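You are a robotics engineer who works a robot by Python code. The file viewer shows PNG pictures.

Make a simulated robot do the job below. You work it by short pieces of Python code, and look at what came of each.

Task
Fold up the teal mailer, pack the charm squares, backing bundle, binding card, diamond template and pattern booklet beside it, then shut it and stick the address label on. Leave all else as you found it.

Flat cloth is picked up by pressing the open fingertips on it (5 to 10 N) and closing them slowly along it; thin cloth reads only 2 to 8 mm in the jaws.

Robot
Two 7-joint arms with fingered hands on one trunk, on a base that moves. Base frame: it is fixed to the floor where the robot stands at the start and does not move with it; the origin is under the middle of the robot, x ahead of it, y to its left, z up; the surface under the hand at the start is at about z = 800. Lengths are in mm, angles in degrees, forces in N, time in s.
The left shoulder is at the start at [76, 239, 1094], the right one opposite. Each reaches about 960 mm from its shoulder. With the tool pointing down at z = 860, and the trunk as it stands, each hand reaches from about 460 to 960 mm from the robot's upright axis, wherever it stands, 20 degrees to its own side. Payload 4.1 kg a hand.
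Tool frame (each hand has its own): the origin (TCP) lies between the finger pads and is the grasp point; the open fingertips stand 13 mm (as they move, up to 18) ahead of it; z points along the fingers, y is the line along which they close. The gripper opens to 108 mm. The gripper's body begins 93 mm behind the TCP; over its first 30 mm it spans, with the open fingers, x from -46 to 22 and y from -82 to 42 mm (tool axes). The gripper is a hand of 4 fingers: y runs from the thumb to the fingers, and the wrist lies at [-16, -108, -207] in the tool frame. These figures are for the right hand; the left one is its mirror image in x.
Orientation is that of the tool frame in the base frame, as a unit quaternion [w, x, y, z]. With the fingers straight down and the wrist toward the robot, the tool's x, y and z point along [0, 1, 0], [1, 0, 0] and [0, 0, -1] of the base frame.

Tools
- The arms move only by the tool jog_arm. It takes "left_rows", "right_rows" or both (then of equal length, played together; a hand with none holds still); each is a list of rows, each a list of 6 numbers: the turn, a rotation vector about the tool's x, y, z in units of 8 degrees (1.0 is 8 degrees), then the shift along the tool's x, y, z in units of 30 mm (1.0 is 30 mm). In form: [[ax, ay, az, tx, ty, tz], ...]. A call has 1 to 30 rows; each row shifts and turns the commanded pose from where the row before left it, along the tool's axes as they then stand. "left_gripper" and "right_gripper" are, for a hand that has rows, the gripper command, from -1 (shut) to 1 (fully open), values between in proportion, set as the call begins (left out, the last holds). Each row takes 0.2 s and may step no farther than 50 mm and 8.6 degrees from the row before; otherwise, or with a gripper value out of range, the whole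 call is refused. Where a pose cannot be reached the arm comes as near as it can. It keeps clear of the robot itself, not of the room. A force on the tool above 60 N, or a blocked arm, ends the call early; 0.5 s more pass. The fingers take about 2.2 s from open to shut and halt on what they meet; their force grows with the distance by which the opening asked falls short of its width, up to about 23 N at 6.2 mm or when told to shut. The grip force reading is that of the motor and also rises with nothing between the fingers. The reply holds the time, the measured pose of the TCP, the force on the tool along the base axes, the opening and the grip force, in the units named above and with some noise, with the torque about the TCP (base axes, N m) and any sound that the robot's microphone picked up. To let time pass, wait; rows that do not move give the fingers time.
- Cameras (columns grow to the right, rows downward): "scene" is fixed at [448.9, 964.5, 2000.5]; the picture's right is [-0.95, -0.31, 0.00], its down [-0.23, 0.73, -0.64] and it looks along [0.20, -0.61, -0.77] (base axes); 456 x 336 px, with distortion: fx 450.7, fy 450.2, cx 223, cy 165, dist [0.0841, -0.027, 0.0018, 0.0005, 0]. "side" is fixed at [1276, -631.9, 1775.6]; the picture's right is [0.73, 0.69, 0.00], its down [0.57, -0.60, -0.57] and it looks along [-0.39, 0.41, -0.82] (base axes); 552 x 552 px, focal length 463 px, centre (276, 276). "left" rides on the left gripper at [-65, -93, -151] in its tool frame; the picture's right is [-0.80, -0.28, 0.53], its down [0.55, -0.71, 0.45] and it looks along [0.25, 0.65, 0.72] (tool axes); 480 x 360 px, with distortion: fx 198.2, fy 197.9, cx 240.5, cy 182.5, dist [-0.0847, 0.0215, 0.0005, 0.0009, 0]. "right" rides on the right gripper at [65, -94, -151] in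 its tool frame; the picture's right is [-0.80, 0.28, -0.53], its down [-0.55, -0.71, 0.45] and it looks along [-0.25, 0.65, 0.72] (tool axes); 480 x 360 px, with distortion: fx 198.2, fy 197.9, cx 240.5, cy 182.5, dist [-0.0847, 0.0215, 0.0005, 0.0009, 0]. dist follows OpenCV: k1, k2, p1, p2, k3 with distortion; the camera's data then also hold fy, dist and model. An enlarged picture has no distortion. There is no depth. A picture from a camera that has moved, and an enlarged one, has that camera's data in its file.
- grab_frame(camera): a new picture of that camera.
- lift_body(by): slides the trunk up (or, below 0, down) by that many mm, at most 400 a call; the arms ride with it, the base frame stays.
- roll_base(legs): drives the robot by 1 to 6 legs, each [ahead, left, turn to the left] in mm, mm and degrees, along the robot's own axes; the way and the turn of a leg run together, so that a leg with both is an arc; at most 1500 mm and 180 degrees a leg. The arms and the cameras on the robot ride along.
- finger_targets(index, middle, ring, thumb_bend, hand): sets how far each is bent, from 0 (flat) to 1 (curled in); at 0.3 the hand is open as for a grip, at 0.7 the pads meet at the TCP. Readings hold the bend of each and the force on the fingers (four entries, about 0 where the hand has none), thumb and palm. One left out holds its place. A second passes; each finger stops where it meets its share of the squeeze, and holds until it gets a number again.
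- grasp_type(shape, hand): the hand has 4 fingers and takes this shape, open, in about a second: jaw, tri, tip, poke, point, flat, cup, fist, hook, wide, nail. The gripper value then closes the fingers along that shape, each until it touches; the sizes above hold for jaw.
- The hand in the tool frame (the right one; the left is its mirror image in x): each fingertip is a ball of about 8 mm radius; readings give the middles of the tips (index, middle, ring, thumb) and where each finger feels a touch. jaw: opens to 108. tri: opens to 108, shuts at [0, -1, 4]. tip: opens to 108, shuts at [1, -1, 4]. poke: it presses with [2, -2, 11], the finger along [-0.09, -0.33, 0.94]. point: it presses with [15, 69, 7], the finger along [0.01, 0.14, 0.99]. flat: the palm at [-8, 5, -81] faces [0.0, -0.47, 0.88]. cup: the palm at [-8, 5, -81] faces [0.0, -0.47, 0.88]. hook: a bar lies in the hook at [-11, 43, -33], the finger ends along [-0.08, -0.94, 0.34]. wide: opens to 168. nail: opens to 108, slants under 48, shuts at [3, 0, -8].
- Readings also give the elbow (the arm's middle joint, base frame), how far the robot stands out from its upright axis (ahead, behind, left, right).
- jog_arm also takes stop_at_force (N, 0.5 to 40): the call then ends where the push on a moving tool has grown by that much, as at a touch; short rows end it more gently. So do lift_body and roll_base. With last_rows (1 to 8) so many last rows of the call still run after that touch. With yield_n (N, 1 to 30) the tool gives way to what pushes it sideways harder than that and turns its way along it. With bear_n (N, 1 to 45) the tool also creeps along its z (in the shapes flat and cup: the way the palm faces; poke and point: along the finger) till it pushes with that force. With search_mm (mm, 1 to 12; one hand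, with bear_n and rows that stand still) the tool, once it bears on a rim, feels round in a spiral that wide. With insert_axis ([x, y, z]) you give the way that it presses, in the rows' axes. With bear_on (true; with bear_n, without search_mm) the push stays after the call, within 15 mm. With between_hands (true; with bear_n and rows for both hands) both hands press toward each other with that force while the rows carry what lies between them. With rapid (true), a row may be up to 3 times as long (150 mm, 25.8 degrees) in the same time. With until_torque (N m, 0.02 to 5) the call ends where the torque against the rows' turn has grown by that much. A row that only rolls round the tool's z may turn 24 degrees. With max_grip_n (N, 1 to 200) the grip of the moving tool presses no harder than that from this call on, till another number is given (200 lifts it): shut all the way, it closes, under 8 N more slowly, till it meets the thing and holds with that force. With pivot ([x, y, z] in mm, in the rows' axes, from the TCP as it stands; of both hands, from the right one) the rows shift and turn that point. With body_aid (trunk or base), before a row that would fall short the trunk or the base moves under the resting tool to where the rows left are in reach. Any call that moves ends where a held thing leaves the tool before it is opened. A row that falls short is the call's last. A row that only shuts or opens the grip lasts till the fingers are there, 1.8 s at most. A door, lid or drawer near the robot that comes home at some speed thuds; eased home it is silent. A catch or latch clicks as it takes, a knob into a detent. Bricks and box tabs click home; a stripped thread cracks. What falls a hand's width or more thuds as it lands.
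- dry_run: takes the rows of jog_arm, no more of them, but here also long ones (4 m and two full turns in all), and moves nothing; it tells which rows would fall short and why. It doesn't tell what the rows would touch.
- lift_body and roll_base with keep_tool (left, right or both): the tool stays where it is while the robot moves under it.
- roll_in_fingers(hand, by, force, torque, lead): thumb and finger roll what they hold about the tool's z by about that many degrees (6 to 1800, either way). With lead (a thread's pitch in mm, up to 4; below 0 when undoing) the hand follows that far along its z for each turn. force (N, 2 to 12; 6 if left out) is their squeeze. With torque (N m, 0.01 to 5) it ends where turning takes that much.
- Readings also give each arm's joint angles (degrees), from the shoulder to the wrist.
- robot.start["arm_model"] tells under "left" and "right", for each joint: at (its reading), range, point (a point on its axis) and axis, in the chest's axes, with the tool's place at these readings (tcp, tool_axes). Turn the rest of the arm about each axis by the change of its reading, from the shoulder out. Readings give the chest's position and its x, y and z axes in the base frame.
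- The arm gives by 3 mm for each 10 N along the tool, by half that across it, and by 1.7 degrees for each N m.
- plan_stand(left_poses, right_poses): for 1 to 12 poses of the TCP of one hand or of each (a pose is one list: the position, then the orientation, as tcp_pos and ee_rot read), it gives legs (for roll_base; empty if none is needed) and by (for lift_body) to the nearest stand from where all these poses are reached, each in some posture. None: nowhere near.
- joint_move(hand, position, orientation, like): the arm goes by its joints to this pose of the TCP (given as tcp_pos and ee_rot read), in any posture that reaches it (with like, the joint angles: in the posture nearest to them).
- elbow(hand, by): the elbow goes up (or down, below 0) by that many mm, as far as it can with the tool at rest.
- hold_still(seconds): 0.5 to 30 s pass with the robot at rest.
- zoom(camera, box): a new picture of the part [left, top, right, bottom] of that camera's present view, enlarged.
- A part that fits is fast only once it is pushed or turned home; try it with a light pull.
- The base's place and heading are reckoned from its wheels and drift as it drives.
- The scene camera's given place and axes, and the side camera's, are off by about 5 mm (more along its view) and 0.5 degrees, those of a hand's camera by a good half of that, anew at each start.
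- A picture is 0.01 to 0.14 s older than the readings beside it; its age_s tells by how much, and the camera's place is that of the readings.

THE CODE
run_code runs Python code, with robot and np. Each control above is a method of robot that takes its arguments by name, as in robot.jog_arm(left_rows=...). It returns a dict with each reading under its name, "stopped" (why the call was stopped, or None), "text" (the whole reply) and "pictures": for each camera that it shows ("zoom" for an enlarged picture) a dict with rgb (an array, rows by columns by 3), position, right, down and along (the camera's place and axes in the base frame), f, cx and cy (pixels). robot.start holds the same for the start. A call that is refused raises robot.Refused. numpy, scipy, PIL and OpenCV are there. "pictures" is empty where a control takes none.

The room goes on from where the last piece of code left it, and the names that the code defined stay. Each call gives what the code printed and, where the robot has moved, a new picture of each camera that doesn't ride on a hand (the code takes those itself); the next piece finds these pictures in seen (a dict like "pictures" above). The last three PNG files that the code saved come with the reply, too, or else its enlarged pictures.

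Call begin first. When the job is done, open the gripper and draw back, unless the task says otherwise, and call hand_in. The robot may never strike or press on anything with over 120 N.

Request:
begin()

```text
The code runs in /workdir/runs/start0.
time: 0.0
left_tcp_pos: [509.1, 443.2, 1008.6]
left_ee_rot: [-0.001, 0.707, 0.707, -0.001]
left_contact_force: [-0.3, 0.2, -0.2]
left_moment: [0.0, 0.03, -0.02]
left_gripper_width: 107.5
left_finger_force: 0.1
left_shape: jaw
left_bend: [0.3, 0.3, 0.3, 0.3]
left_finger forces: [0.0, 0.0, 0.0, 0.0, 0.0, 0.0]
left_fingertips: [[-8.6, 61.0, 4.0], [10.0, 61.9, 3.9], [27.7, 61.9, 0.0], [6.9, -61.1, 1.4]]
left_joint angles: [17.0, 73.0, 14.2, 132.8, 71.3, -96.9, 41.0]
left_elbow: [167.4, 599.0, 1006.0]
right_tcp_pos: [558.5, -59.0, 1066.2]
right_ee_rot: [-0.001, 0.707, 0.707, -0.002]
right_contact_force: [0.1, 0.3, 0.5]
right_moment: [-0.03, 0.01, 0.02]
right_gripper_width: 107.6
right_finger_force: 0.0
right_shape: jaw
right_bend: [0.3, 0.3, 0.3, 0.3]
right_finger forces: [0.0, 0.1, 0.0, 0.1, 0.1, 0.0]
right_fingertips: [[8.9, 60.5, 3.3], [-9.8, 61.3, 3.5], [-28.2, 62.7, -0.1], [-6.9, -60.9, 2.0]]
right_joint angles: [94.8, 51.1, -56.8, 108.2, -107.0, 97.2, -105.8]
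right_elbow: [424.0, -403.3, 1218.1]
trunk travel left (down, up): [-600.0, 340.0]
robot x, y, heading: [1.2, -0.1, 0.1]
stands out: [641.0, 289.0, 686.0, 471.0]
chest position: [3.6, 1.5, 1093.6]
chest axes: [[1.0, 0.0, -0.0035], [0.0, 1.0, -0.0013], [0.0035, 0.0013, 1.0]]
at 0 s; pictures: scene, side
```

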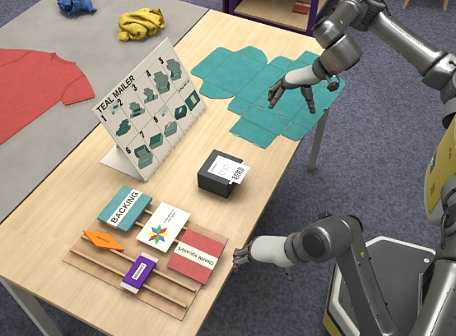

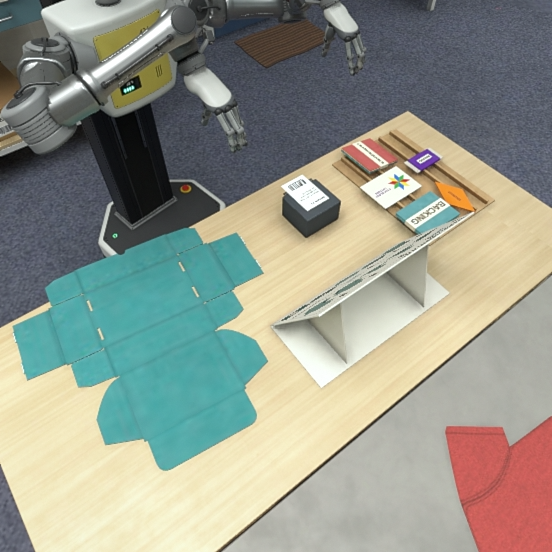

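```python
from PIL import Image
import cv2, json
def save(p,name):
    Image.fromarray(p['rgb'] if isinstance(p,dict) else p).save(name)
z=robot.zoom(camera='scene',box=[85,35,215,185]); p=z['pictures']['zoom']; print(p['rgb'].shape, {k:v for k,v in p.items() if k!='rgb'}); save(p,'a.png')
z=robot.zoom(camera='side',box=[0,200,290,490]); p=z['pictures']['zoom']; save(p,'b.png')
z=robot.zoom(camera='scene',box=[50,140,260,330]); p=z['pictures']['zoom']; save(p,'c.png')
print(robot.start.keys())
print(robot.start['arm_model'])
```

```text
(334, 456, 3) {'position': array([ 448.9,  964.5, 2000.5]), 'right': array([-0.9522, -0.3056,  0.    ]), 'down': array([-0.2346,  0.7309, -0.6409]), 'along': array([ 0.1959, -0.6102, -0.7677]), 'f': 1006.7, 'cx': 389.7, 'cy': 289.2, 'age_s': 0.029}
dict_keys(['stopped', 'text', 'time', 'left_tcp_pos', 'left_ee_rot', 'left_contact_force', 'left_moment', 'left_gripper_width', 'left_finger_force', 'left_shape', 'left_bend', 'left_finger forces', 'left_fingertips', 'left_joint angles', 'left_elbow', 'right_tcp_pos', 'right_ee_rot', 'right_contact_force', 'right_moment', 'right_gripper_width', 'right_finger_force', 'right_shape', 'right_bend', 'right_finger forces', 'right_fingertips', 'right_joint angles', 'right_elbow', 'trunk travel left (down, up)', 'robot x, y, heading', 'stands out', 'chest position', 'chest axes', 'pictures', 'arm_model'])
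{'left': {'at': [17.0, 72.96, 14.2, 132.8, 71.34, -96.88, 41.0], 'range': [[-66.0, 170.0], [-23.0, 147.0], [-147.0, 147.0], [2.0, 144.0], [-164.0, 164.0], [-115.0, 115.0], [-172.0, 172.0]], 'point': [[66.1, 164.2, 0.8], [72.5, 237.5, 1.8], [91.5, 346.6, -29.0], [163.1, 600.6, -84.9], [240.8, 553.5, -22.4], [392.2, 456.2, 126.7], [425.5, 456.3, 83.0]], 'axis': [[0.0011, -0.955, -0.2968], [0.9553, -0.0868, 0.2826], [-0.1654, -0.9492, 0.2676], [0.4719, -0.3145, -0.8237], [-0.523, 0.6522, -0.5487], [-0.5214, -0.7541, -0.3993], [-0.6067, -0.0015, 0.7949]], 'slides': [False, False, False, False, False, False, False], 'tcp': [501.7, 440.4, -79.6], 'tool_axes': [[-0.0001, 1.0, 0.0018], [1.0, 0.0001, 0.0061], [0.0061, 0.0018, -1.0]]}, 'right': {'at': [94.84, 51.15, -56.79, 108.24, -106.96, 97.21, -105.83], 'range': [[-66.0, 170.0], [-23.0, 147.0], [-147.0, 147.0], [2.0, 144.0], [-164.0, 164.0], [-115.0, 115.0], [-172.0, 172.0]], 'point': [[66.1, -167.1, 0.3], [87.7, -233.8, 22.8], [182.6, -292.7, 49.7], [417.0, -403.9, 123.7], [460.6, -310.2, 162.3], [441.9, -78.2, 183.8], [475.2, -78.2, 140.1]], 'axis': [[-0.001, -0.9557, 0.2943], [0.0877, -0.2932, -0.952], [0.8257, -0.5133, 0.2342], [-0.3786, -0.1964, 0.9045], [0.1388, 0.9541, 0.2653], [-0.7649, 0.2735, -0.5832], [0.6066, 0.0012, -0.795]], 'slides': [False, False, False, False, False, False, False], 'tcp': [551.4, -61.7, -22.4], 'tool_axes': [[-0.0001, 1.0, 0.0014], [1.0, 0.0001, 0.006], [0.006, 0.0014, -1.0]]}}
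at 0 s; pictures: a.png, b.png, c.png
```

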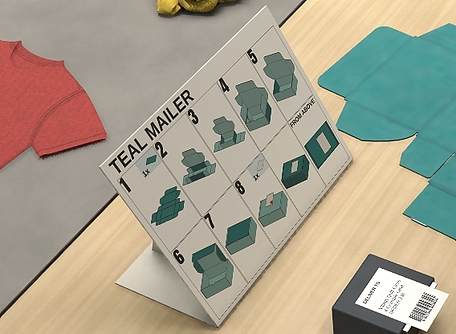

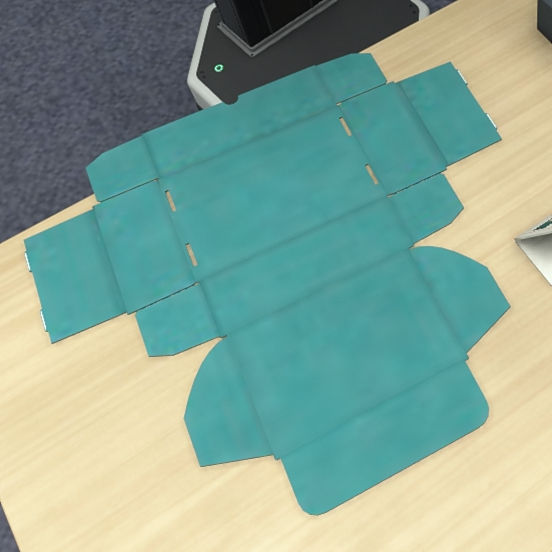

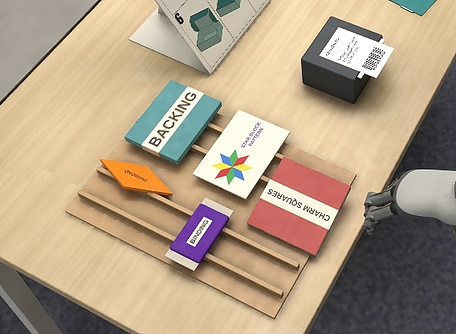

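```python
for c,n in (('left','a.png'),('right','b.png')):
    p=robot.grab_frame(camera=c)['pictures'][c]; save(p,n); print({k:v for k,v in p.items() if k!='rgb'})
z=robot.zoom(camera='scene',box=[95,70,205,170]); p=z['pictures']['zoom']; im=Image.fromarray(p['rgb']).resize((1140,835),Image.LANCZOS); im.save('c.png')
```

```text
{'position': array([ 413.4,  378.3, 1159.4]), 'right': array([-0.2818, -0.7993, -0.5308]), 'down': array([-0.7066,  0.5472, -0.4487]), 'along': array([ 0.6491,  0.2486, -0.719 ]), 'f': 198.2, 'cx': 240.5, 'cy': 182.5, 'fy': 197.9, 'dist': array([-0.0847,  0.0215,  0.0005,  0.0009,  0.    ]), 'model': 'radial', 'age_s': 0.028}
{'position': array([ 467.1,    7.4, 1218.3]), 'right': array([ 0.2827, -0.7971,  0.5335]), 'down': array([-0.7063, -0.5494, -0.4465]), 'along': array([ 0.649 , -0.2505, -0.7184]), 'f': 198.2, 'cx': 240.5, 'cy': 182.5, 'fy': 197.9, 'dist': array([-0.0847,  0.0215,  0.0005,  0.0009,  0.    ]), 'model': 'radial', 'age_s': 0.035}
at 0 s; pictures: a.png, b.png, c.png
```

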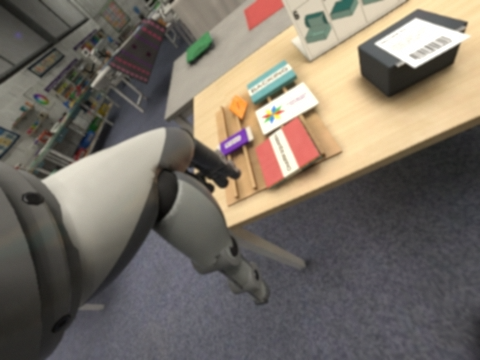

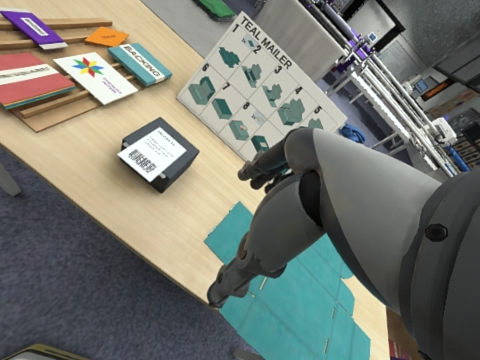

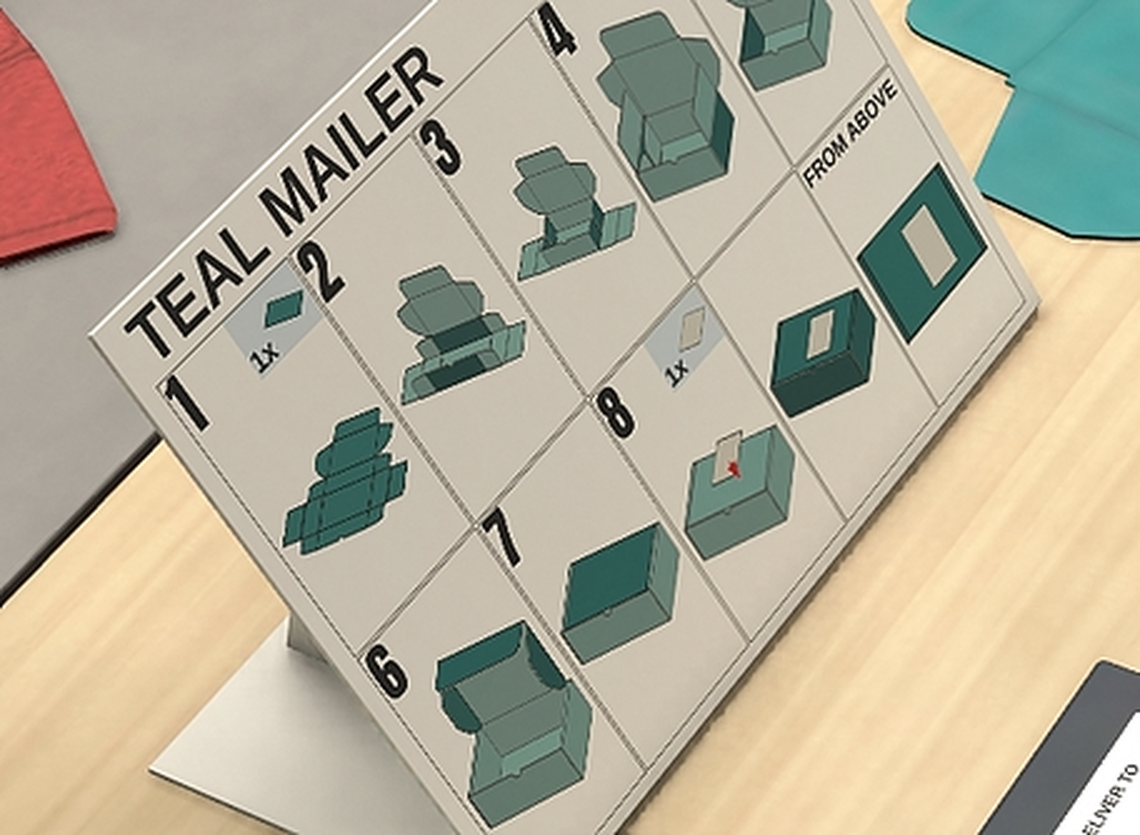

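```python
from scipy.spatial.transform import Rotation as Rot
np.set_printoptions(precision=1,suppress=True)
def A(*a): return np.array(a,float) if len(a)>1 else np.array(a[0],float)
def camR(p): return np.array([p['right'],p['down'],p['along']],float)
def camK(p): return np.array([[p['f'],0,p['cx']],[0,p.get('fy',p['f']),p['cy']],[0,0,1.]])
def camD(p): return np.array(p['dist'],float) if p.get('dist') is not None else np.zeros(5)
def proj(p,X):
    X=np.atleast_2d(np.array(X,float)); c=(X-p['position'])@camR(p).T
    x=c[:,0]/c[:,2]; y=c[:,1]/c[:,2]; k1,k2,p1,p2,k3=camD(p); r=x*x+y*y
    s=1+k1*r+k2*r*r+k3*r**3
    xd=x*s+2*p1*x*y+p2*(r+2*x*x); yd=y*s+p1*(r+2*y*y)+2*p2*x*y
    K=camK(p); out=np.c_[K[0,0]*xd+K[0,2],K[1,1]*yd+K[1,2]]
    out[(c[:,2]<=0)|(r>4)]=-1e4
    return out
def ray(p,uv):
    n=cv2.undistortPoints(np.array(uv,float).reshape(-1,1,2),camK(p),camD(p)).reshape(-1,2)
    d=np.c_[n,np.ones(len(n))]@camR(p); return d/np.linalg.norm(d,axis=1,keepdims=True)
def onz(p,uv,z=800):
    d=ray(p,uv); t=(z-p['position'][2])/d[:,2]; return p['position']+d*t[:,None]
def tri(*obs):
    M=np.zeros((3,3));b=np.zeros(3)
    for p,uv in obs:
        d=ray(p,uv)[0]; P=np.eye(3)-np.outer(d,d); M+=P; b+=P@p['position']
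    X=np.linalg.solve(M,b); 
    return X,[float(np.linalg.norm(np.cross(X-p['position'],ray(p,uv)[0]))) for p,uv in obs]
def zoom(c,box): return robot.zoom(camera=c,box=[int(b) for b in box])['pictures']['zoom']
def grab(c): return robot.grab_frame(camera=c)['pictures'][c]
def up(p,s=2): 
    im=p['rgb'] if isinstance(p,dict) else p
    return cv2.resize(im,None,fx=s,fy=s,interpolation=cv2.INTER_CUBIC)
p=zoom('right',[170,5,350,175]); save(up(p,2),'a.png')
print({k:v for k,v in p.items() if k!='rgb'})
print({k:v for k,v in robot.start['pictures']['scene'].items() if k!='rgb'})
print({k:v for k,v in robot.start['pictures']['side'].items() if k!='rgb'})
```

```text
{'position': array([ 467.1,    7.4, 1218.3]), 'right': array([ 0.3, -0.8,  0.5]), 'down': array([-0.7, -0.5, -0.4]), 'along': array([ 0.6, -0.3, -0.7]), 'f': 385.0, 'cx': 199.0, 'cy': 372.9, 'age_s': 0.035}
{'position': array([ 448.9,  964.5, 2000.5]), 'right': array([-1. , -0.3,  0. ]), 'down': array([-0.2,  0.7, -0.6]), 'along': array([ 0.2, -0.6, -0.8]), 'f': 450.7, 'cx': 223.0, 'cy': 165.0, 'fy': 450.2, 'dist': array([ 0.1, -0. ,  0. ,  0. ,  0. ]), 'model': 'radial', 'age_s': 0.029}
{'position': array([1276. , -631.9, 1775.6]), 'right': array([0.7, 0.7, 0. ]), 'down': array([ 0.6, -0.6, -0.6]), 'along': array([-0.4,  0.4, -0.8]), 'f': 462.9, 'cx': 276.0, 'cy': 276.0, 'age_s': 0.044}
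at 0 s; pictures: a.png
```

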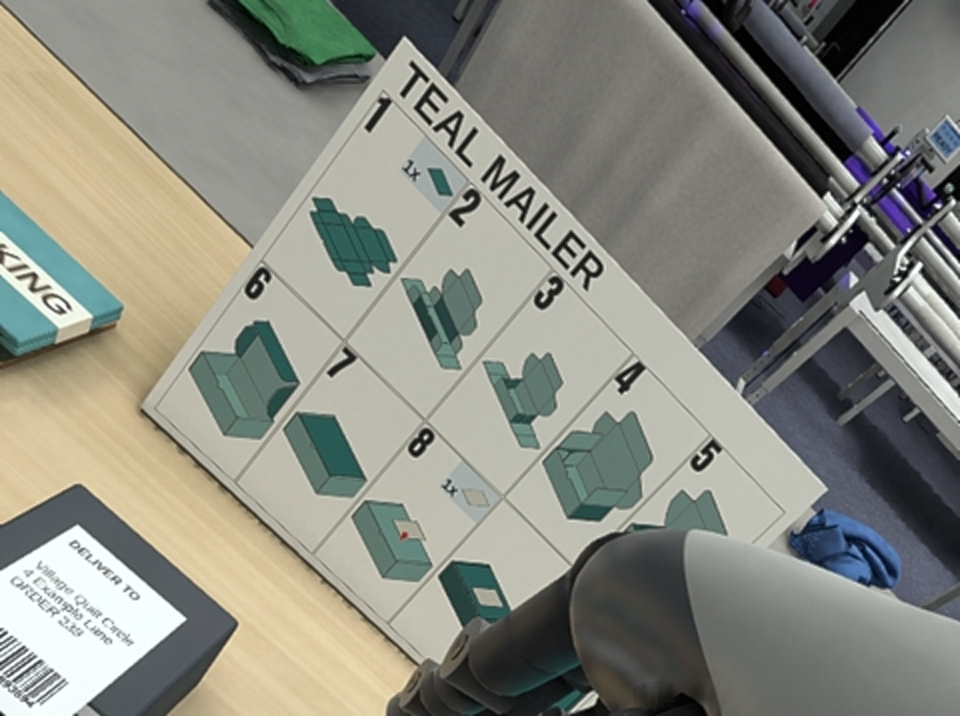

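```python
pr=p
ps=zoom('scene',[85,35,215,185])
cs={'TL':((100,168),(404/2,38/2)),'TR':((265,7),(827/2,491/2)),'BL':((219,327),(141/2,409/2))}
C={}
for k,(a,b) in cs.items():
    C[k],e=tri((ps,a),(pr,b)); print(k,C[k],e)
def mosaic(pics,O,U,V,W,H,s):
    # O origin, U,V unit vectors, W,H mm, s px/mm
    gx,gy=np.meshgrid(np.arange(int(W*s))/s,np.arange(int(H*s))/s)
    X=O+gx[...,None]*U+gy[...,None]*V
    out=np.zeros(gx.shape+(3,),np.uint8); best=np.full(gx.shape,-1.)
    for p in pics:
        uv=proj(p,X.reshape(-1,3)).reshape(gx.shape+(2,)).astype(np.float32)
        h,w=p['rgb'].shape[:2]
        m=np.minimum(np.minimum(uv[...,0],w-1-uv[...,0]),np.minimum(uv[...,1],h-1-uv[...,1]))
        im=cv2.remap(p['rgb'],uv[...,0],uv[...,1],cv2.INTER_CUBIC)
        sel=(m>best)&(m>=0); out[sel]=im[sel]; best[sel]=m[sel]
    return out
pics=[]
for x in (88,140):
    for y in (35,85,130):
        pics.append(zoom('scene',[x,y,x+76,y+56]))
U=C['TR']-C['TL'];V=C['BL']-C['TL'];W=np.linalg.norm(U);H=np.linalg.norm(V);print(W,H)
m=mosaic(pics,C['TL'],U/W,V/H,W,H,4)
save(m[:int(H*2.4),:int(W*2.45)],'a.png');save(m[:int(H*2.4),int(W*2.2):],'b.png');save(m[int(H*2.2):],'c.png')
```

```text
TL [1126.4  134.2 1063.1] [1.4636102479403146, 1.463610247940283]
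TR [1056.1 -281.1 1061.5] [2.716260147605971, 2.7162601476060724]
BL [977.7 159.6 802.1] [1.4198998346933391, 1.419899834693436]
421.24466466929726 301.4036275418395
at 0 s; pictures: a.png, b.png, c.png
```

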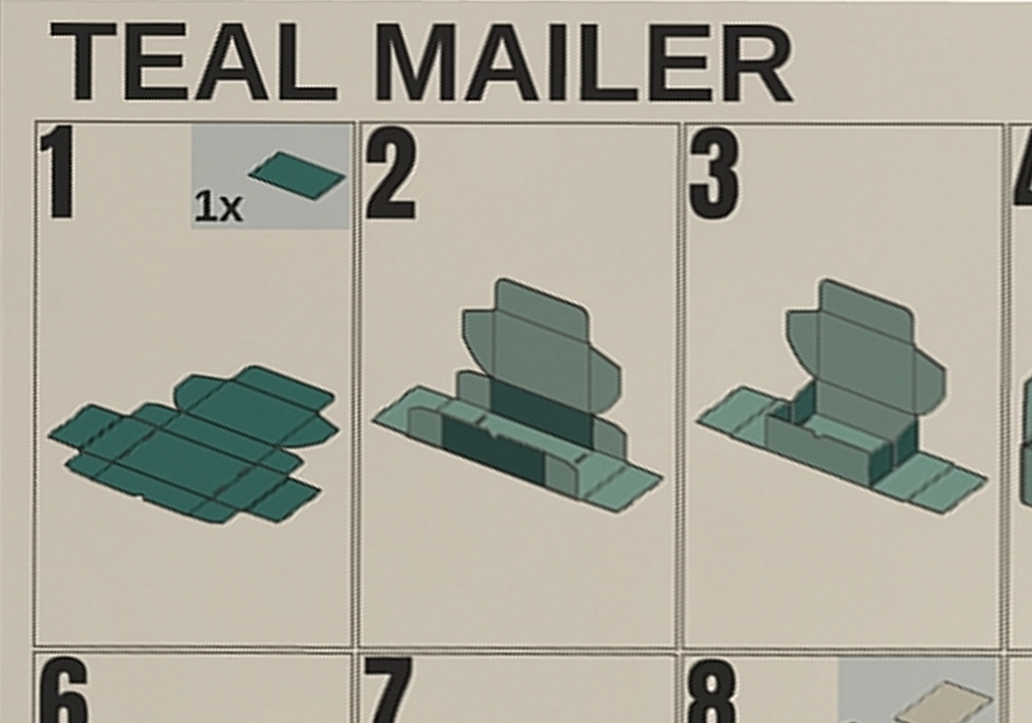

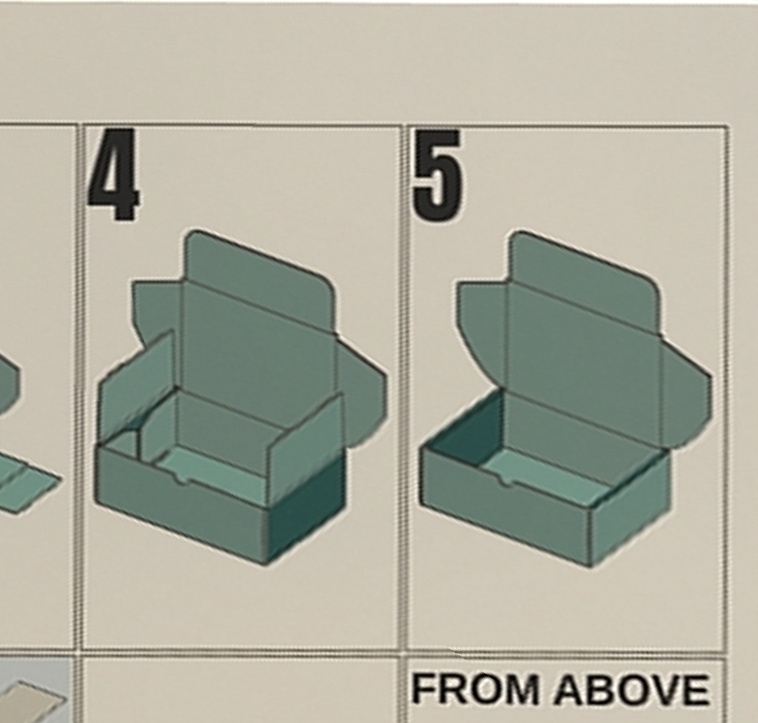

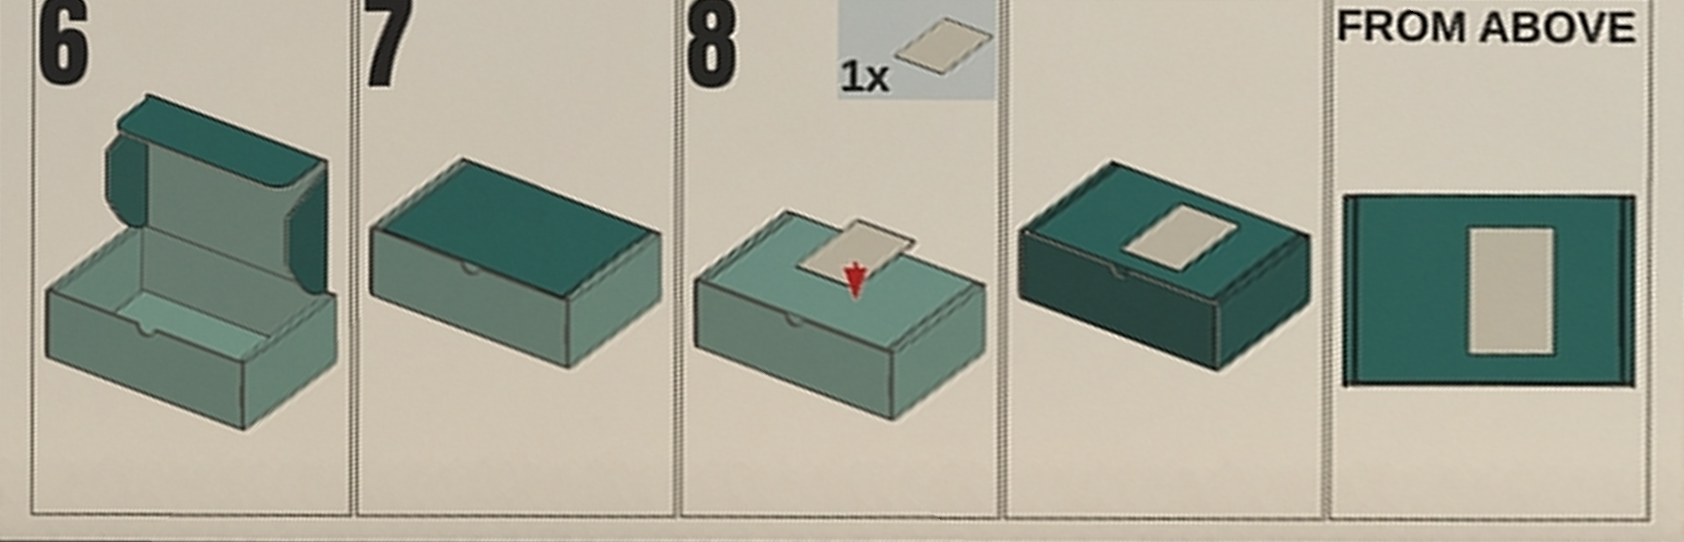

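```python
def ortho(pics,x0,x1,y0,y1,z=800,s=2,grid=50):
    # picture: up = +x, left = +y
    m=mosaic(pics,A(x1,y1,z),A(0,-1,0),A(-1,0,0),y1-y0,x1-x0,s).copy()
    if grid:
        o=m.copy()
        for x in range(int(np.ceil(x0/grid))*grid,int(x1)+1,grid):
            r=int(round((x1-x)*s)); cv2.line(o,(0,r),(m.shape[1],r),(255,255,0),1)
        for y in range(int(np.ceil(y0/grid))*grid,int(y1)+1,grid):
            c=int(round((y1-y)*s)); cv2.line(o,(c,0),(c,m.shape[0]),(255,255,0),1)
        m=cv2.addWeighted(m,.75,o,.25,0)
        for x in range(int(np.ceil(x0/grid))*grid,int(x1)+1,grid):
            cv2.putText(m,str(x),(2,int((x1-x)*s)-2),0,.4,(255,0,0),1)
        for y in range(int(np.ceil(y0/grid))*grid,int(y1)+1,grid):
            cv2.putText(m,str(y),(int((y1-y)*s)+2,12),0,.4,(255,0,0),1)
    return m
sp=[zoom('side',[x,y,x+110,y+110]) for x in (0,90,180) for y in (210,295,380)]
side0=sp
save(ortho(sp,400,1050,-780,-80,s=1.8),'a.png')
cp=[zoom('scene',[x,y,x+76,y+56]) for x in (55,120,185) for y in (140,185,230,275)]
scene0=cp
save(ortho(cp,480,1000,-20,650,s=1.8),'b.png')
save(ortho([grab('side')],200,1400,-1000,900,s=.6,grid=100),'c.png')
```

```text
at 0 s; pictures: a.png, b.png, c.png
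```

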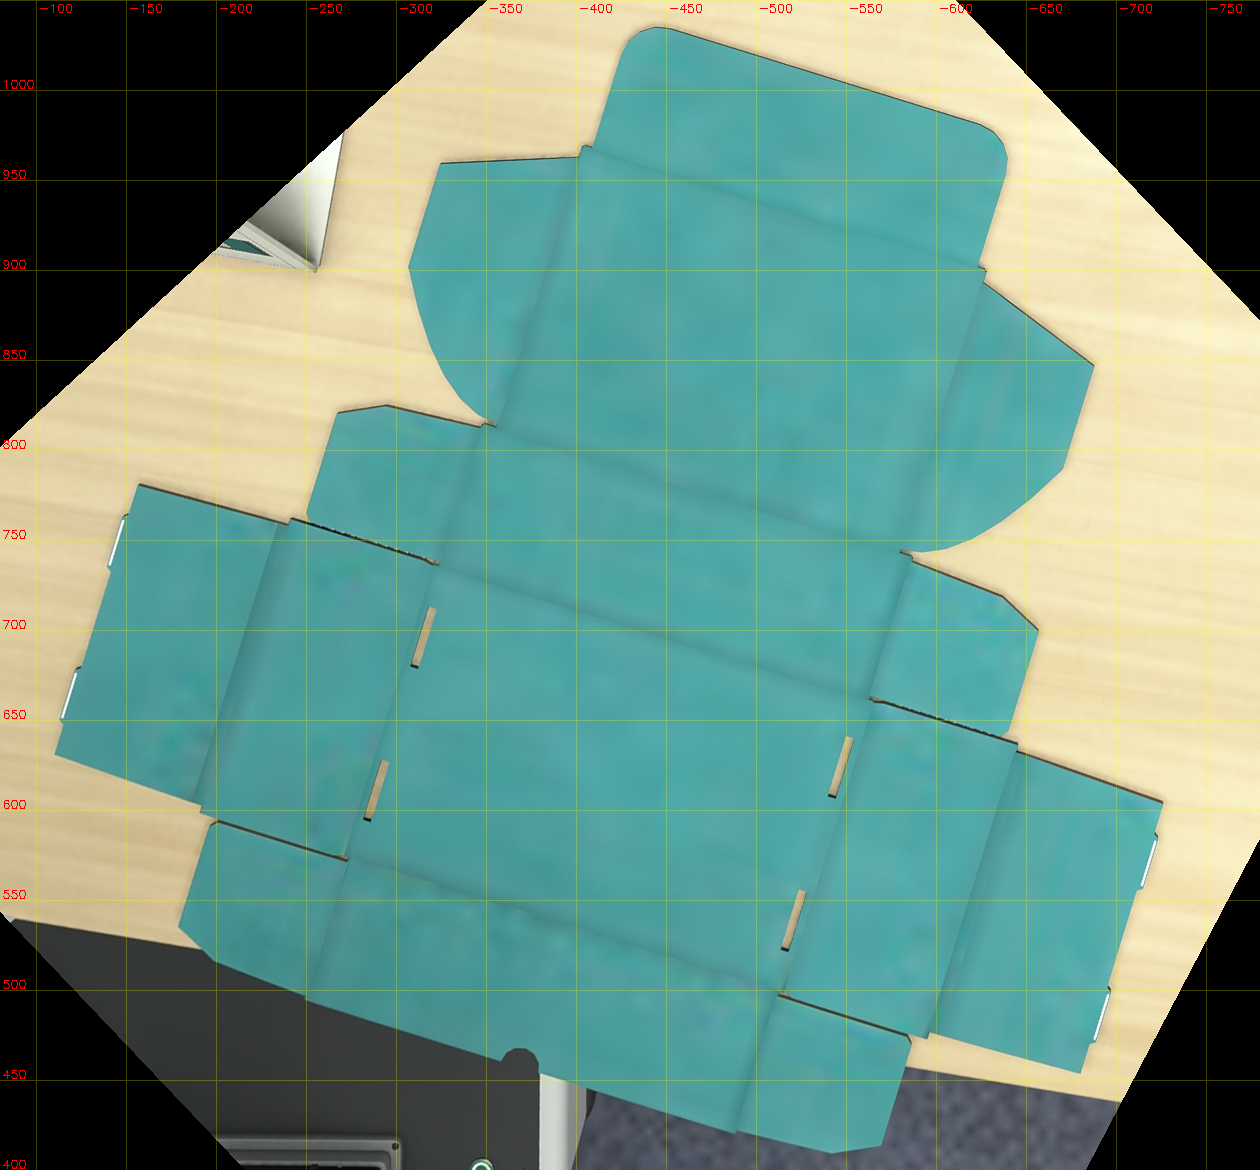

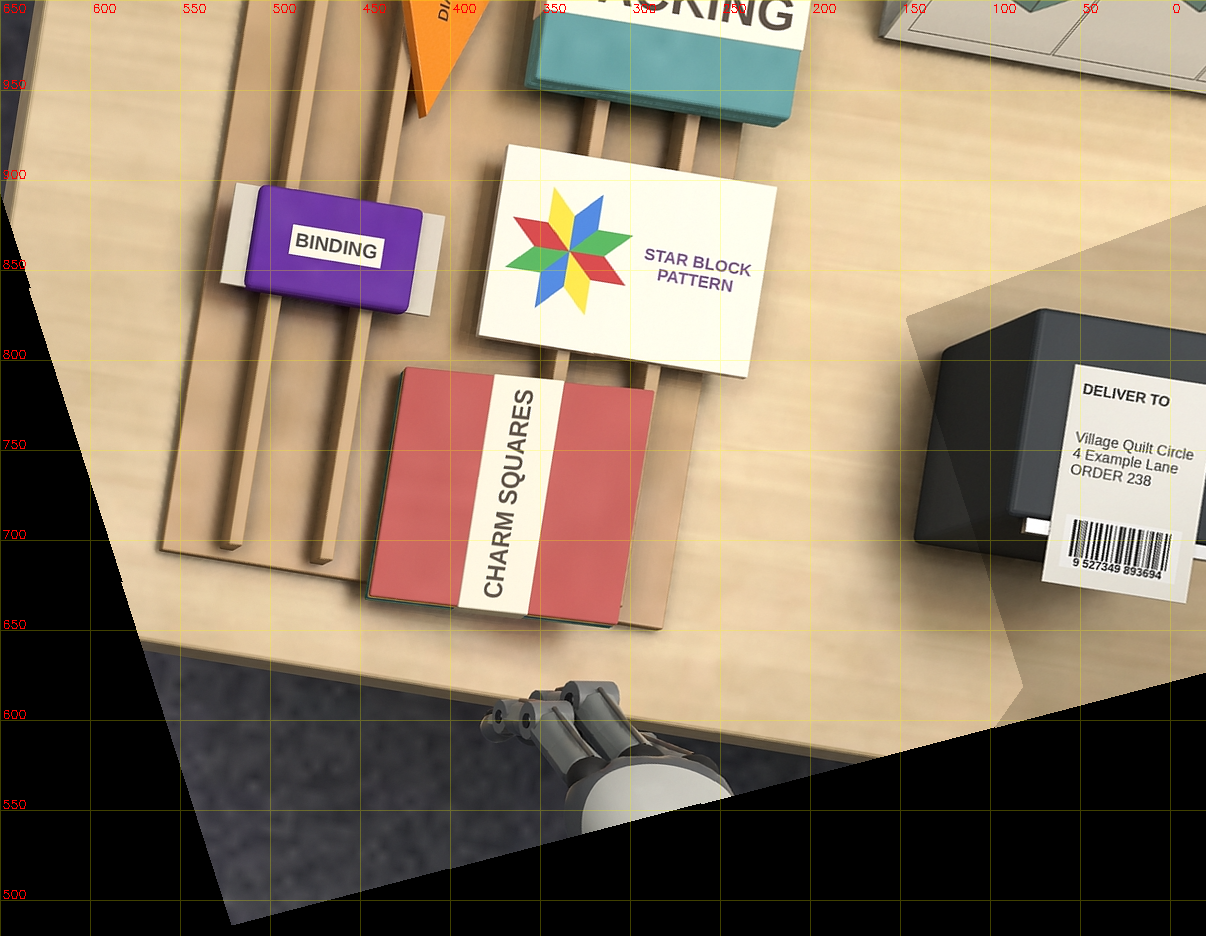

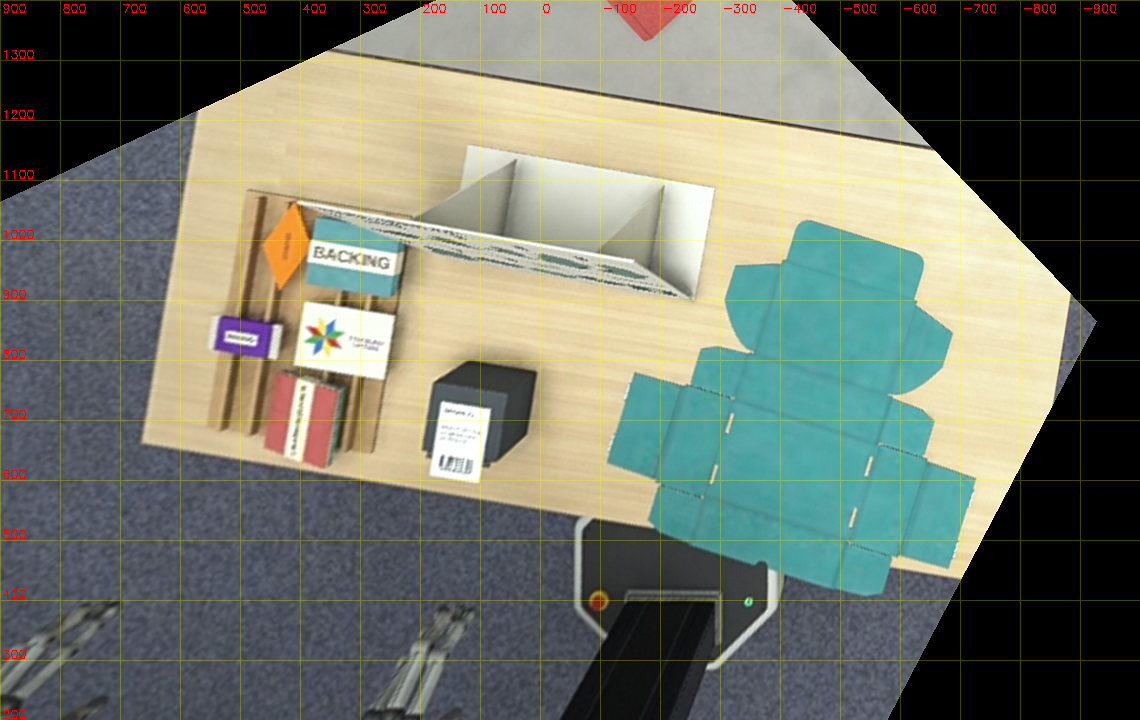

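```python
cp=[zoom('scene',[x,y,x+76,y+56]) for x in (185,235,285) for y in (30,65,100)]
scene1=cp
save(ortho(cp,400,1050,-780,-80,s=1.8),'a.png')
p=zoom('right',[190,190,390,360]); save(up(p,2),'b.png')
p=zoom('scene',[180,30,350,160]); save(up(p,2),'c.png')
```

```text
at 0 s; pictures: a.png, b.png, c.png
```

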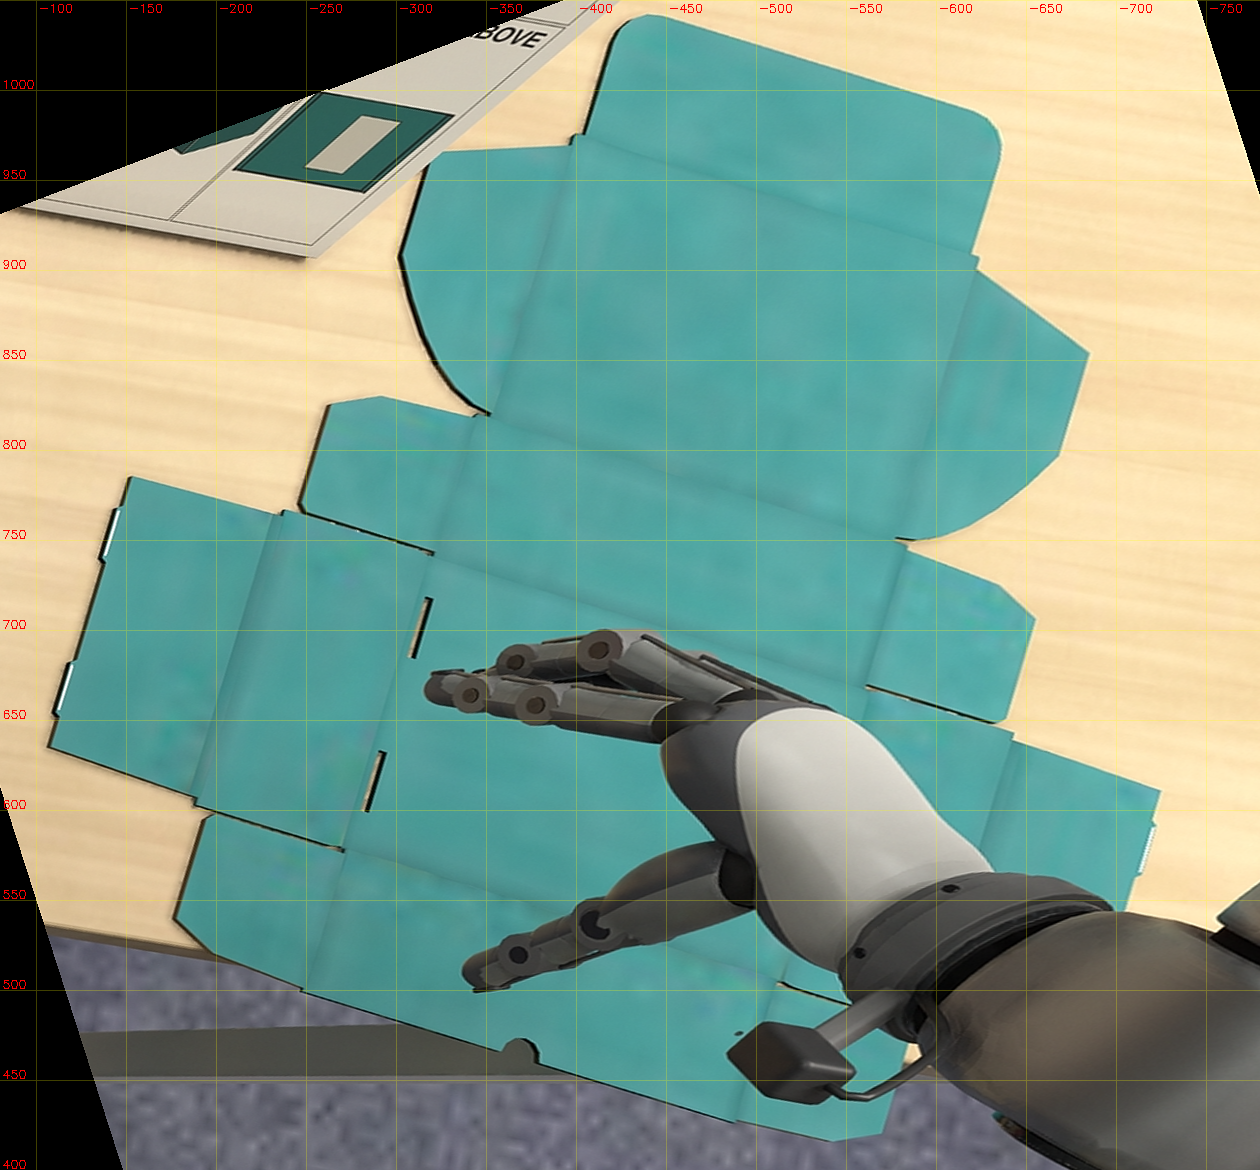

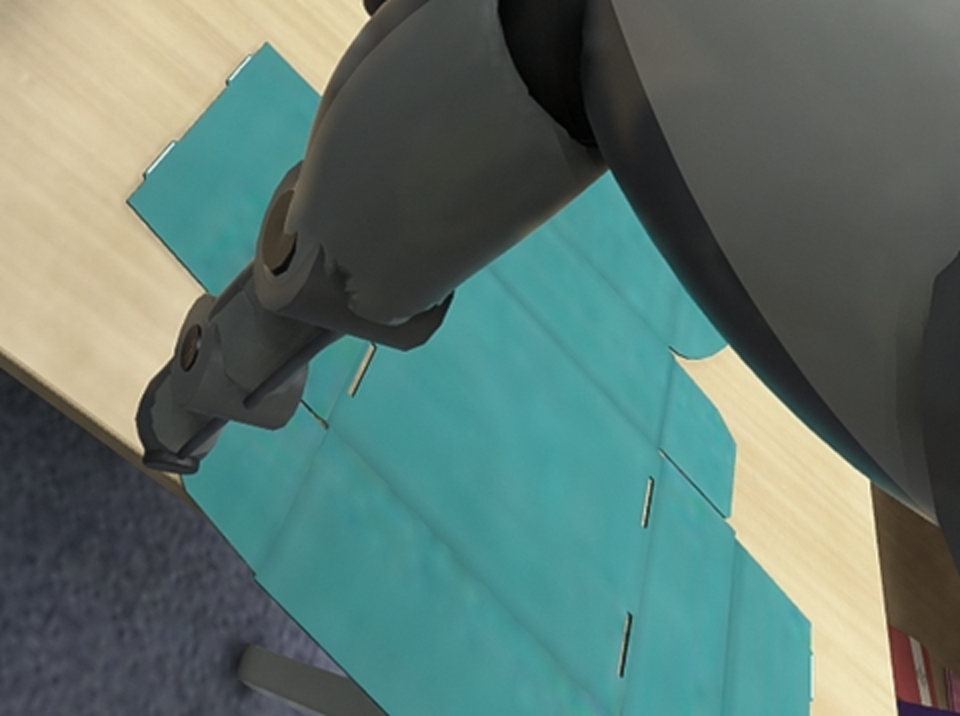

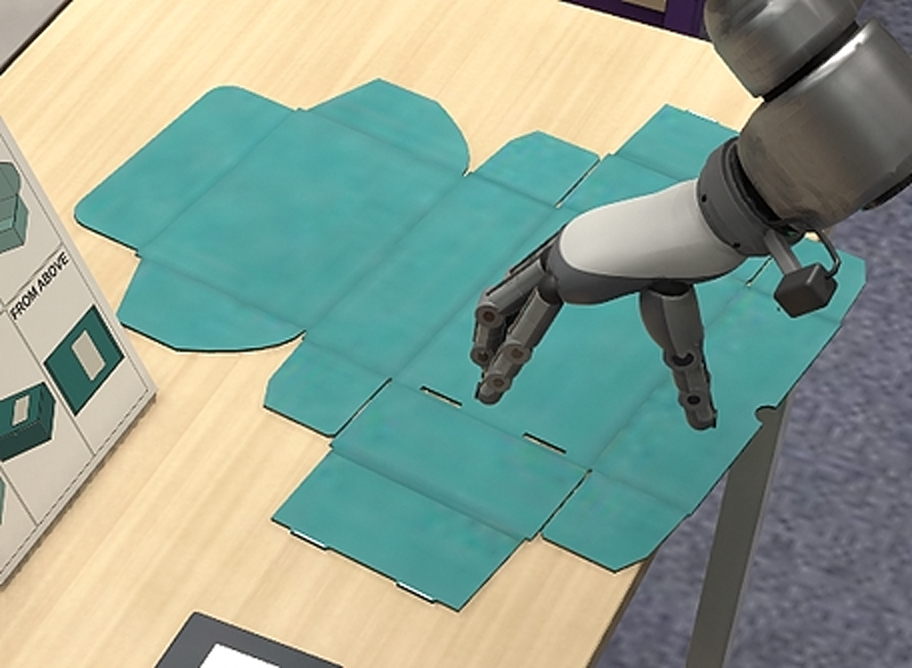

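```python
from scipy.spatial.transform import Slerp
S=dict(robot.start)
def upd(r):
    for k,v in r.items():
        if k not in('pictures',): S[k]=v
    return r
def q2R(q): q=np.array(q,float); return Rot.from_quat([q[1],q[2],q[3],q[0]]).as_matrix()
def R2q(R): q=Rot.from_matrix(R).as_quat(); return [float(q[3]),float(q[0]),float(q[1]),float(q[2])]
def pose(h): return A(S[h+'_tcp_pos']),q2R(S[h+'_ee_rot'])
def rv(axis,deg): a=A(axis); return Rot.from_rotvec(a/np.linalg.norm(a)*np.radians(deg)).as_matrix()
def Rz(d): return rv([0,0,1],d)
RD=np.array([[0,1,0],[1,0,0],[0,0,-1.]])
def ang(R1,R2): return np.degrees(Rot.from_matrix(R1.T@R2).magnitude())
def mkrows(p0,R0,poses):
    rows=[]
    for p,R in poses:
        w=np.degrees(Rot.from_matrix(R0.T@R).as_rotvec())/8; t=R0.T@(p-p0)/30
        rows.append([float(x) for x in np.r_[w,t]]); p0,R0=p,R
    return rows
def lerp(P0,P1,n):
    (p0,R0),(p1,R1)=P0,P1; w=Rot.from_matrix(R0.T@R1).as_rotvec()
    return [(p0+(p1-p0)*k/n,R0@Rot.from_rotvec(w*k/n).as_matrix()) for k in range(1,n+1)]
def nsteps(P0,P1,mm,dg): return max(1,int(np.ceil(max(np.linalg.norm(P1[0]-P0[0])/mm,ang(P0[1],P1[1])/dg)-1e-6)))
def dense(P0,wps,mm=25,dg=6):
    out=[]
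    for P in wps:
        out+=lerp(P0,P,nsteps(P0,P,mm,dg)); P0=P
    return out
def short(h):
    p,R=pose(h)
    return f"{h[0].upper()} p={p} F={A(S[h+'_contact_force'])} w={S[h+'_gripper_width']} j={np.round(S[h+'_joint angles']).astype(int).tolist()}"
def extra(r):
    keys=[k for k in r.keys()]
    ls=[l for l in r['text'].split('\n') if l.split(':')[0] not in keys and l.strip()]
    return ls
def play(L=None,Rr=None,quiet=False,**kw):
    # L,Rr: dense lists of poses
    n=max(len(L or []),len(Rr or [])); rows={}
    for h,ps in (('left',L),('right',Rr)):
        if ps:
            rr=mkrows(*pose(h),ps); rr+=[[0.]*6]*(n-len(rr)); rows[h]=rr
    for i in range(0,n,30):
        r=upd(robot.jog_arm(**{h+'_rows':rr[i:i+30] for h,rr in rows.items()},**kw))
        ex=extra(r)
        if r['stopped'] or ex: print('  !!',r['stopped'],ex)
        if r['stopped']: break
    if not quiet:
        for h,ps in (('left',L),('right',Rr)):
            if ps: print(short(h),'err %.1fmm %.1fdeg'%(np.linalg.norm(pose(h)[0]-ps[-1][0]),ang(pose(h)[1],ps[-1][1])))
    return r
def go(h,wps,mm=25,dg=6,**kw):
    if isinstance(wps,tuple): wps=[wps]
    ps=dense(pose(h),wps,mm,dg)
    return play(ps if h=='left' else None, ps if h=='right' else None,**kw)
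p0,R0=pose('right')
r=go('right',(p0+A(0,-60,40),Rz(-20)@R0))
print(r['text']); print(r['pictures'].keys())
```

```text
R p=[ 557.  -120.8 1106.2] F=[-0.1 -0.5 -0.6] w=107.6 j=[105, 58, -66, 106, -100, 102, -93] err 2.3mm 0.3deg
time: 1.8
left_tcp_pos: [509.0, 443.2, 1008.9]
left_ee_rot: [0.0, 0.707, 0.707, -0.002]
left_contact_force: [0.2, -0.1, -0.2]
left_moment: [-0.02, 0.01, -0.01]
left_gripper_width: 107.5
left_finger_force: 0.1
left_shape: jaw
left_bend: [0.3, 0.3, 0.3, 0.3]
left_finger forces: [0.1, 0.0, 0.0, 0.0, 0.1, 0.0]
left_fingertips: [[-8.6, 61.0, 4.0], [10.0, 61.9, 3.9], [27.7, 61.9, 0.0], [6.9, -61.1, 1.4]]
left_joint angles: [17.2, 73.1, 14.3, 132.7, 71.6, -97.0, 41.0]
left_elbow: [167.4, 599.0, 1006.0]
right_tcp_pos: [557.0, -120.8, 1106.2]
right_ee_rot: [-0.002, 0.818, 0.576, -0.001]
right_contact_force: [-0.1, -0.5, -0.6]
right_moment: [-0.01, 0.04, 0.02]
right_gripper_width: 107.6
right_finger_force: 0.0
right_shape: jaw
right_bend: [0.3, 0.3, 0.3, 0.3]
right_finger forces: [0.0, 0.0, 0.0, 0.0, 0.0, 0.1]
right_fingertips: [[8.9, 60.5, 3.3], [-9.8, 61.3, 3.5], [-28.2, 62.7, -0.1], [-6.9, -60.9, 2.0]]
right_joint angles: [105.0, 58.5, -66.0, 106.4, -100.1, 101.9, -93.2]
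right_elbow: [383.8, -426.1, 1274.4]
right joints allow a turn about the tool's z of: [300.0, -70.0]
trunk travel left (down, up): [-600.0, 340.0]
robot x, y, heading: [1.2, -0.1, 0.1]
stands out: [634.0, 289.0, 686.0, 490.0]
chest position: [3.8, 1.3, 1092.3]
chest axes: [[1.0, -0.0001, -0.0033], [0.0001, 1.0, -0.0012], [0.0033, 0.0012, 1.0]]
dict_keys([])
at 2 s; pictures: scene, side
```

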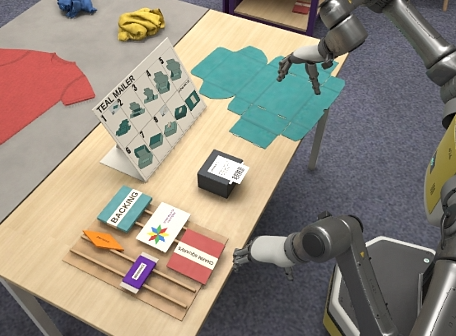

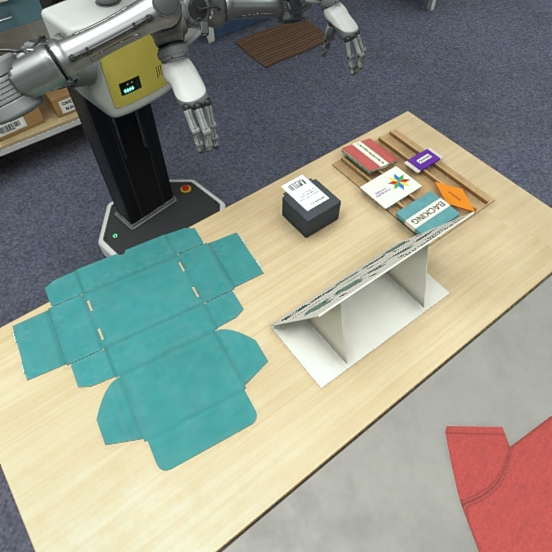

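```python
p0,R0=pose('right')
r=go('right',(A(600,-60,1130),rv([1,0,0],38)@RD))
def toolview(h,cam,plane='yz',off=0,s=1.6):
    p,R=pose(h); P=grab(cam)
    c=proj(P,[p+R@A(0,y,z) for y in(-140,140) for z in (-200,30)])
    b=np.r_[c.min(0),c.max(0)]; Z=zoom(cam,b)
    m=mosaic([Z],p+R@A(off,140,-200),-R[:,1],R[:,2],280,230,s).copy()
    o=m.copy()
    for y in range(-140,141,20): cv2.line(o,(int((140-y)*s),0),(int((140-y)*s),999),(255,255,0) if y else (255,0,0),1)
    for z in range(-200,31,20): cv2.line(o,(0,int((z+200)*s)),(999,int((z+200)*s)),(255,255,0) if z else (255,0,0),1)
    return cv2.addWeighted(m,.75,o,.25,0)
ims=[];TIPS={}
for sh in ('jaw','nail','poke','point','flat','hook'):
    r=upd(robot.grasp_type(shape=sh,hand='right')); TIPS[sh]=r['right_fingertips']; print(sh,r['right_fingertips'],r['right_bend'],r['right_gripper_width'])
    im=toolview('right','scene'); cv2.putText(im,sh,(5,20),0,.7,(255,0,0),2); ims.append(im)
save(np.vstack([np.hstack(ims[:3]),np.hstack(ims[3:])]),'a.png')
```

```text
R p=[ 600.8  -61.3 1131.9] F=[-0.7 -0.1  1.4] w=107.6 j=[85, 66, -51, 105, -94, 62, -104] err 2.4mm 0.4deg
jaw [[8.9, 60.5, 3.3], [-9.8, 61.3, 3.5], [-28.2, 62.7, -0.1], [-6.9, -60.9, 2.0]] [0.3, 0.3, 0.3, 0.3] 107.6
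nail [[0.6, 58.1, 3.7], [-9.8, -4.4, -44.4], [-27.8, -7.9, -57.6], [-6.9, -60.9, 2.0]] [0.32, 0.9, 0.93, 0.31] 103.6
poke [[2.5, 6.1, 4.5], [-9.8, -4.4, -44.4], [-26.8, -7.8, -55.8], [7.0, -1.1, -42.9]] [0.67, 0.9, 0.93, 1.0] 0.0
point [[14.2, 63.8, 3.2], [-11.1, -9.0, -54.5], [-26.5, -10.8, -64.2], [11.0, 35.9, -30.3]] [0.27, 0.96, 0.98, 0.94] 0.0
flat [[12.0, 100.2, -21.7], [-12.2, 107.5, -12.9], [-35.0, 102.0, -21.7], [14.1, 52.6, -30.2]] [0.02, 0.05, 0.03, 0.74] 0.0
hook [[10.4, 52.9, -12.3], [-11.2, 41.4, -10.0], [-31.4, 37.1, -14.5], [12.9, 48.2, -24.6]] [0.41, 0.5, 0.54, 0.75] 39.6
at 11 s; pictures: scene, side, a.png
```

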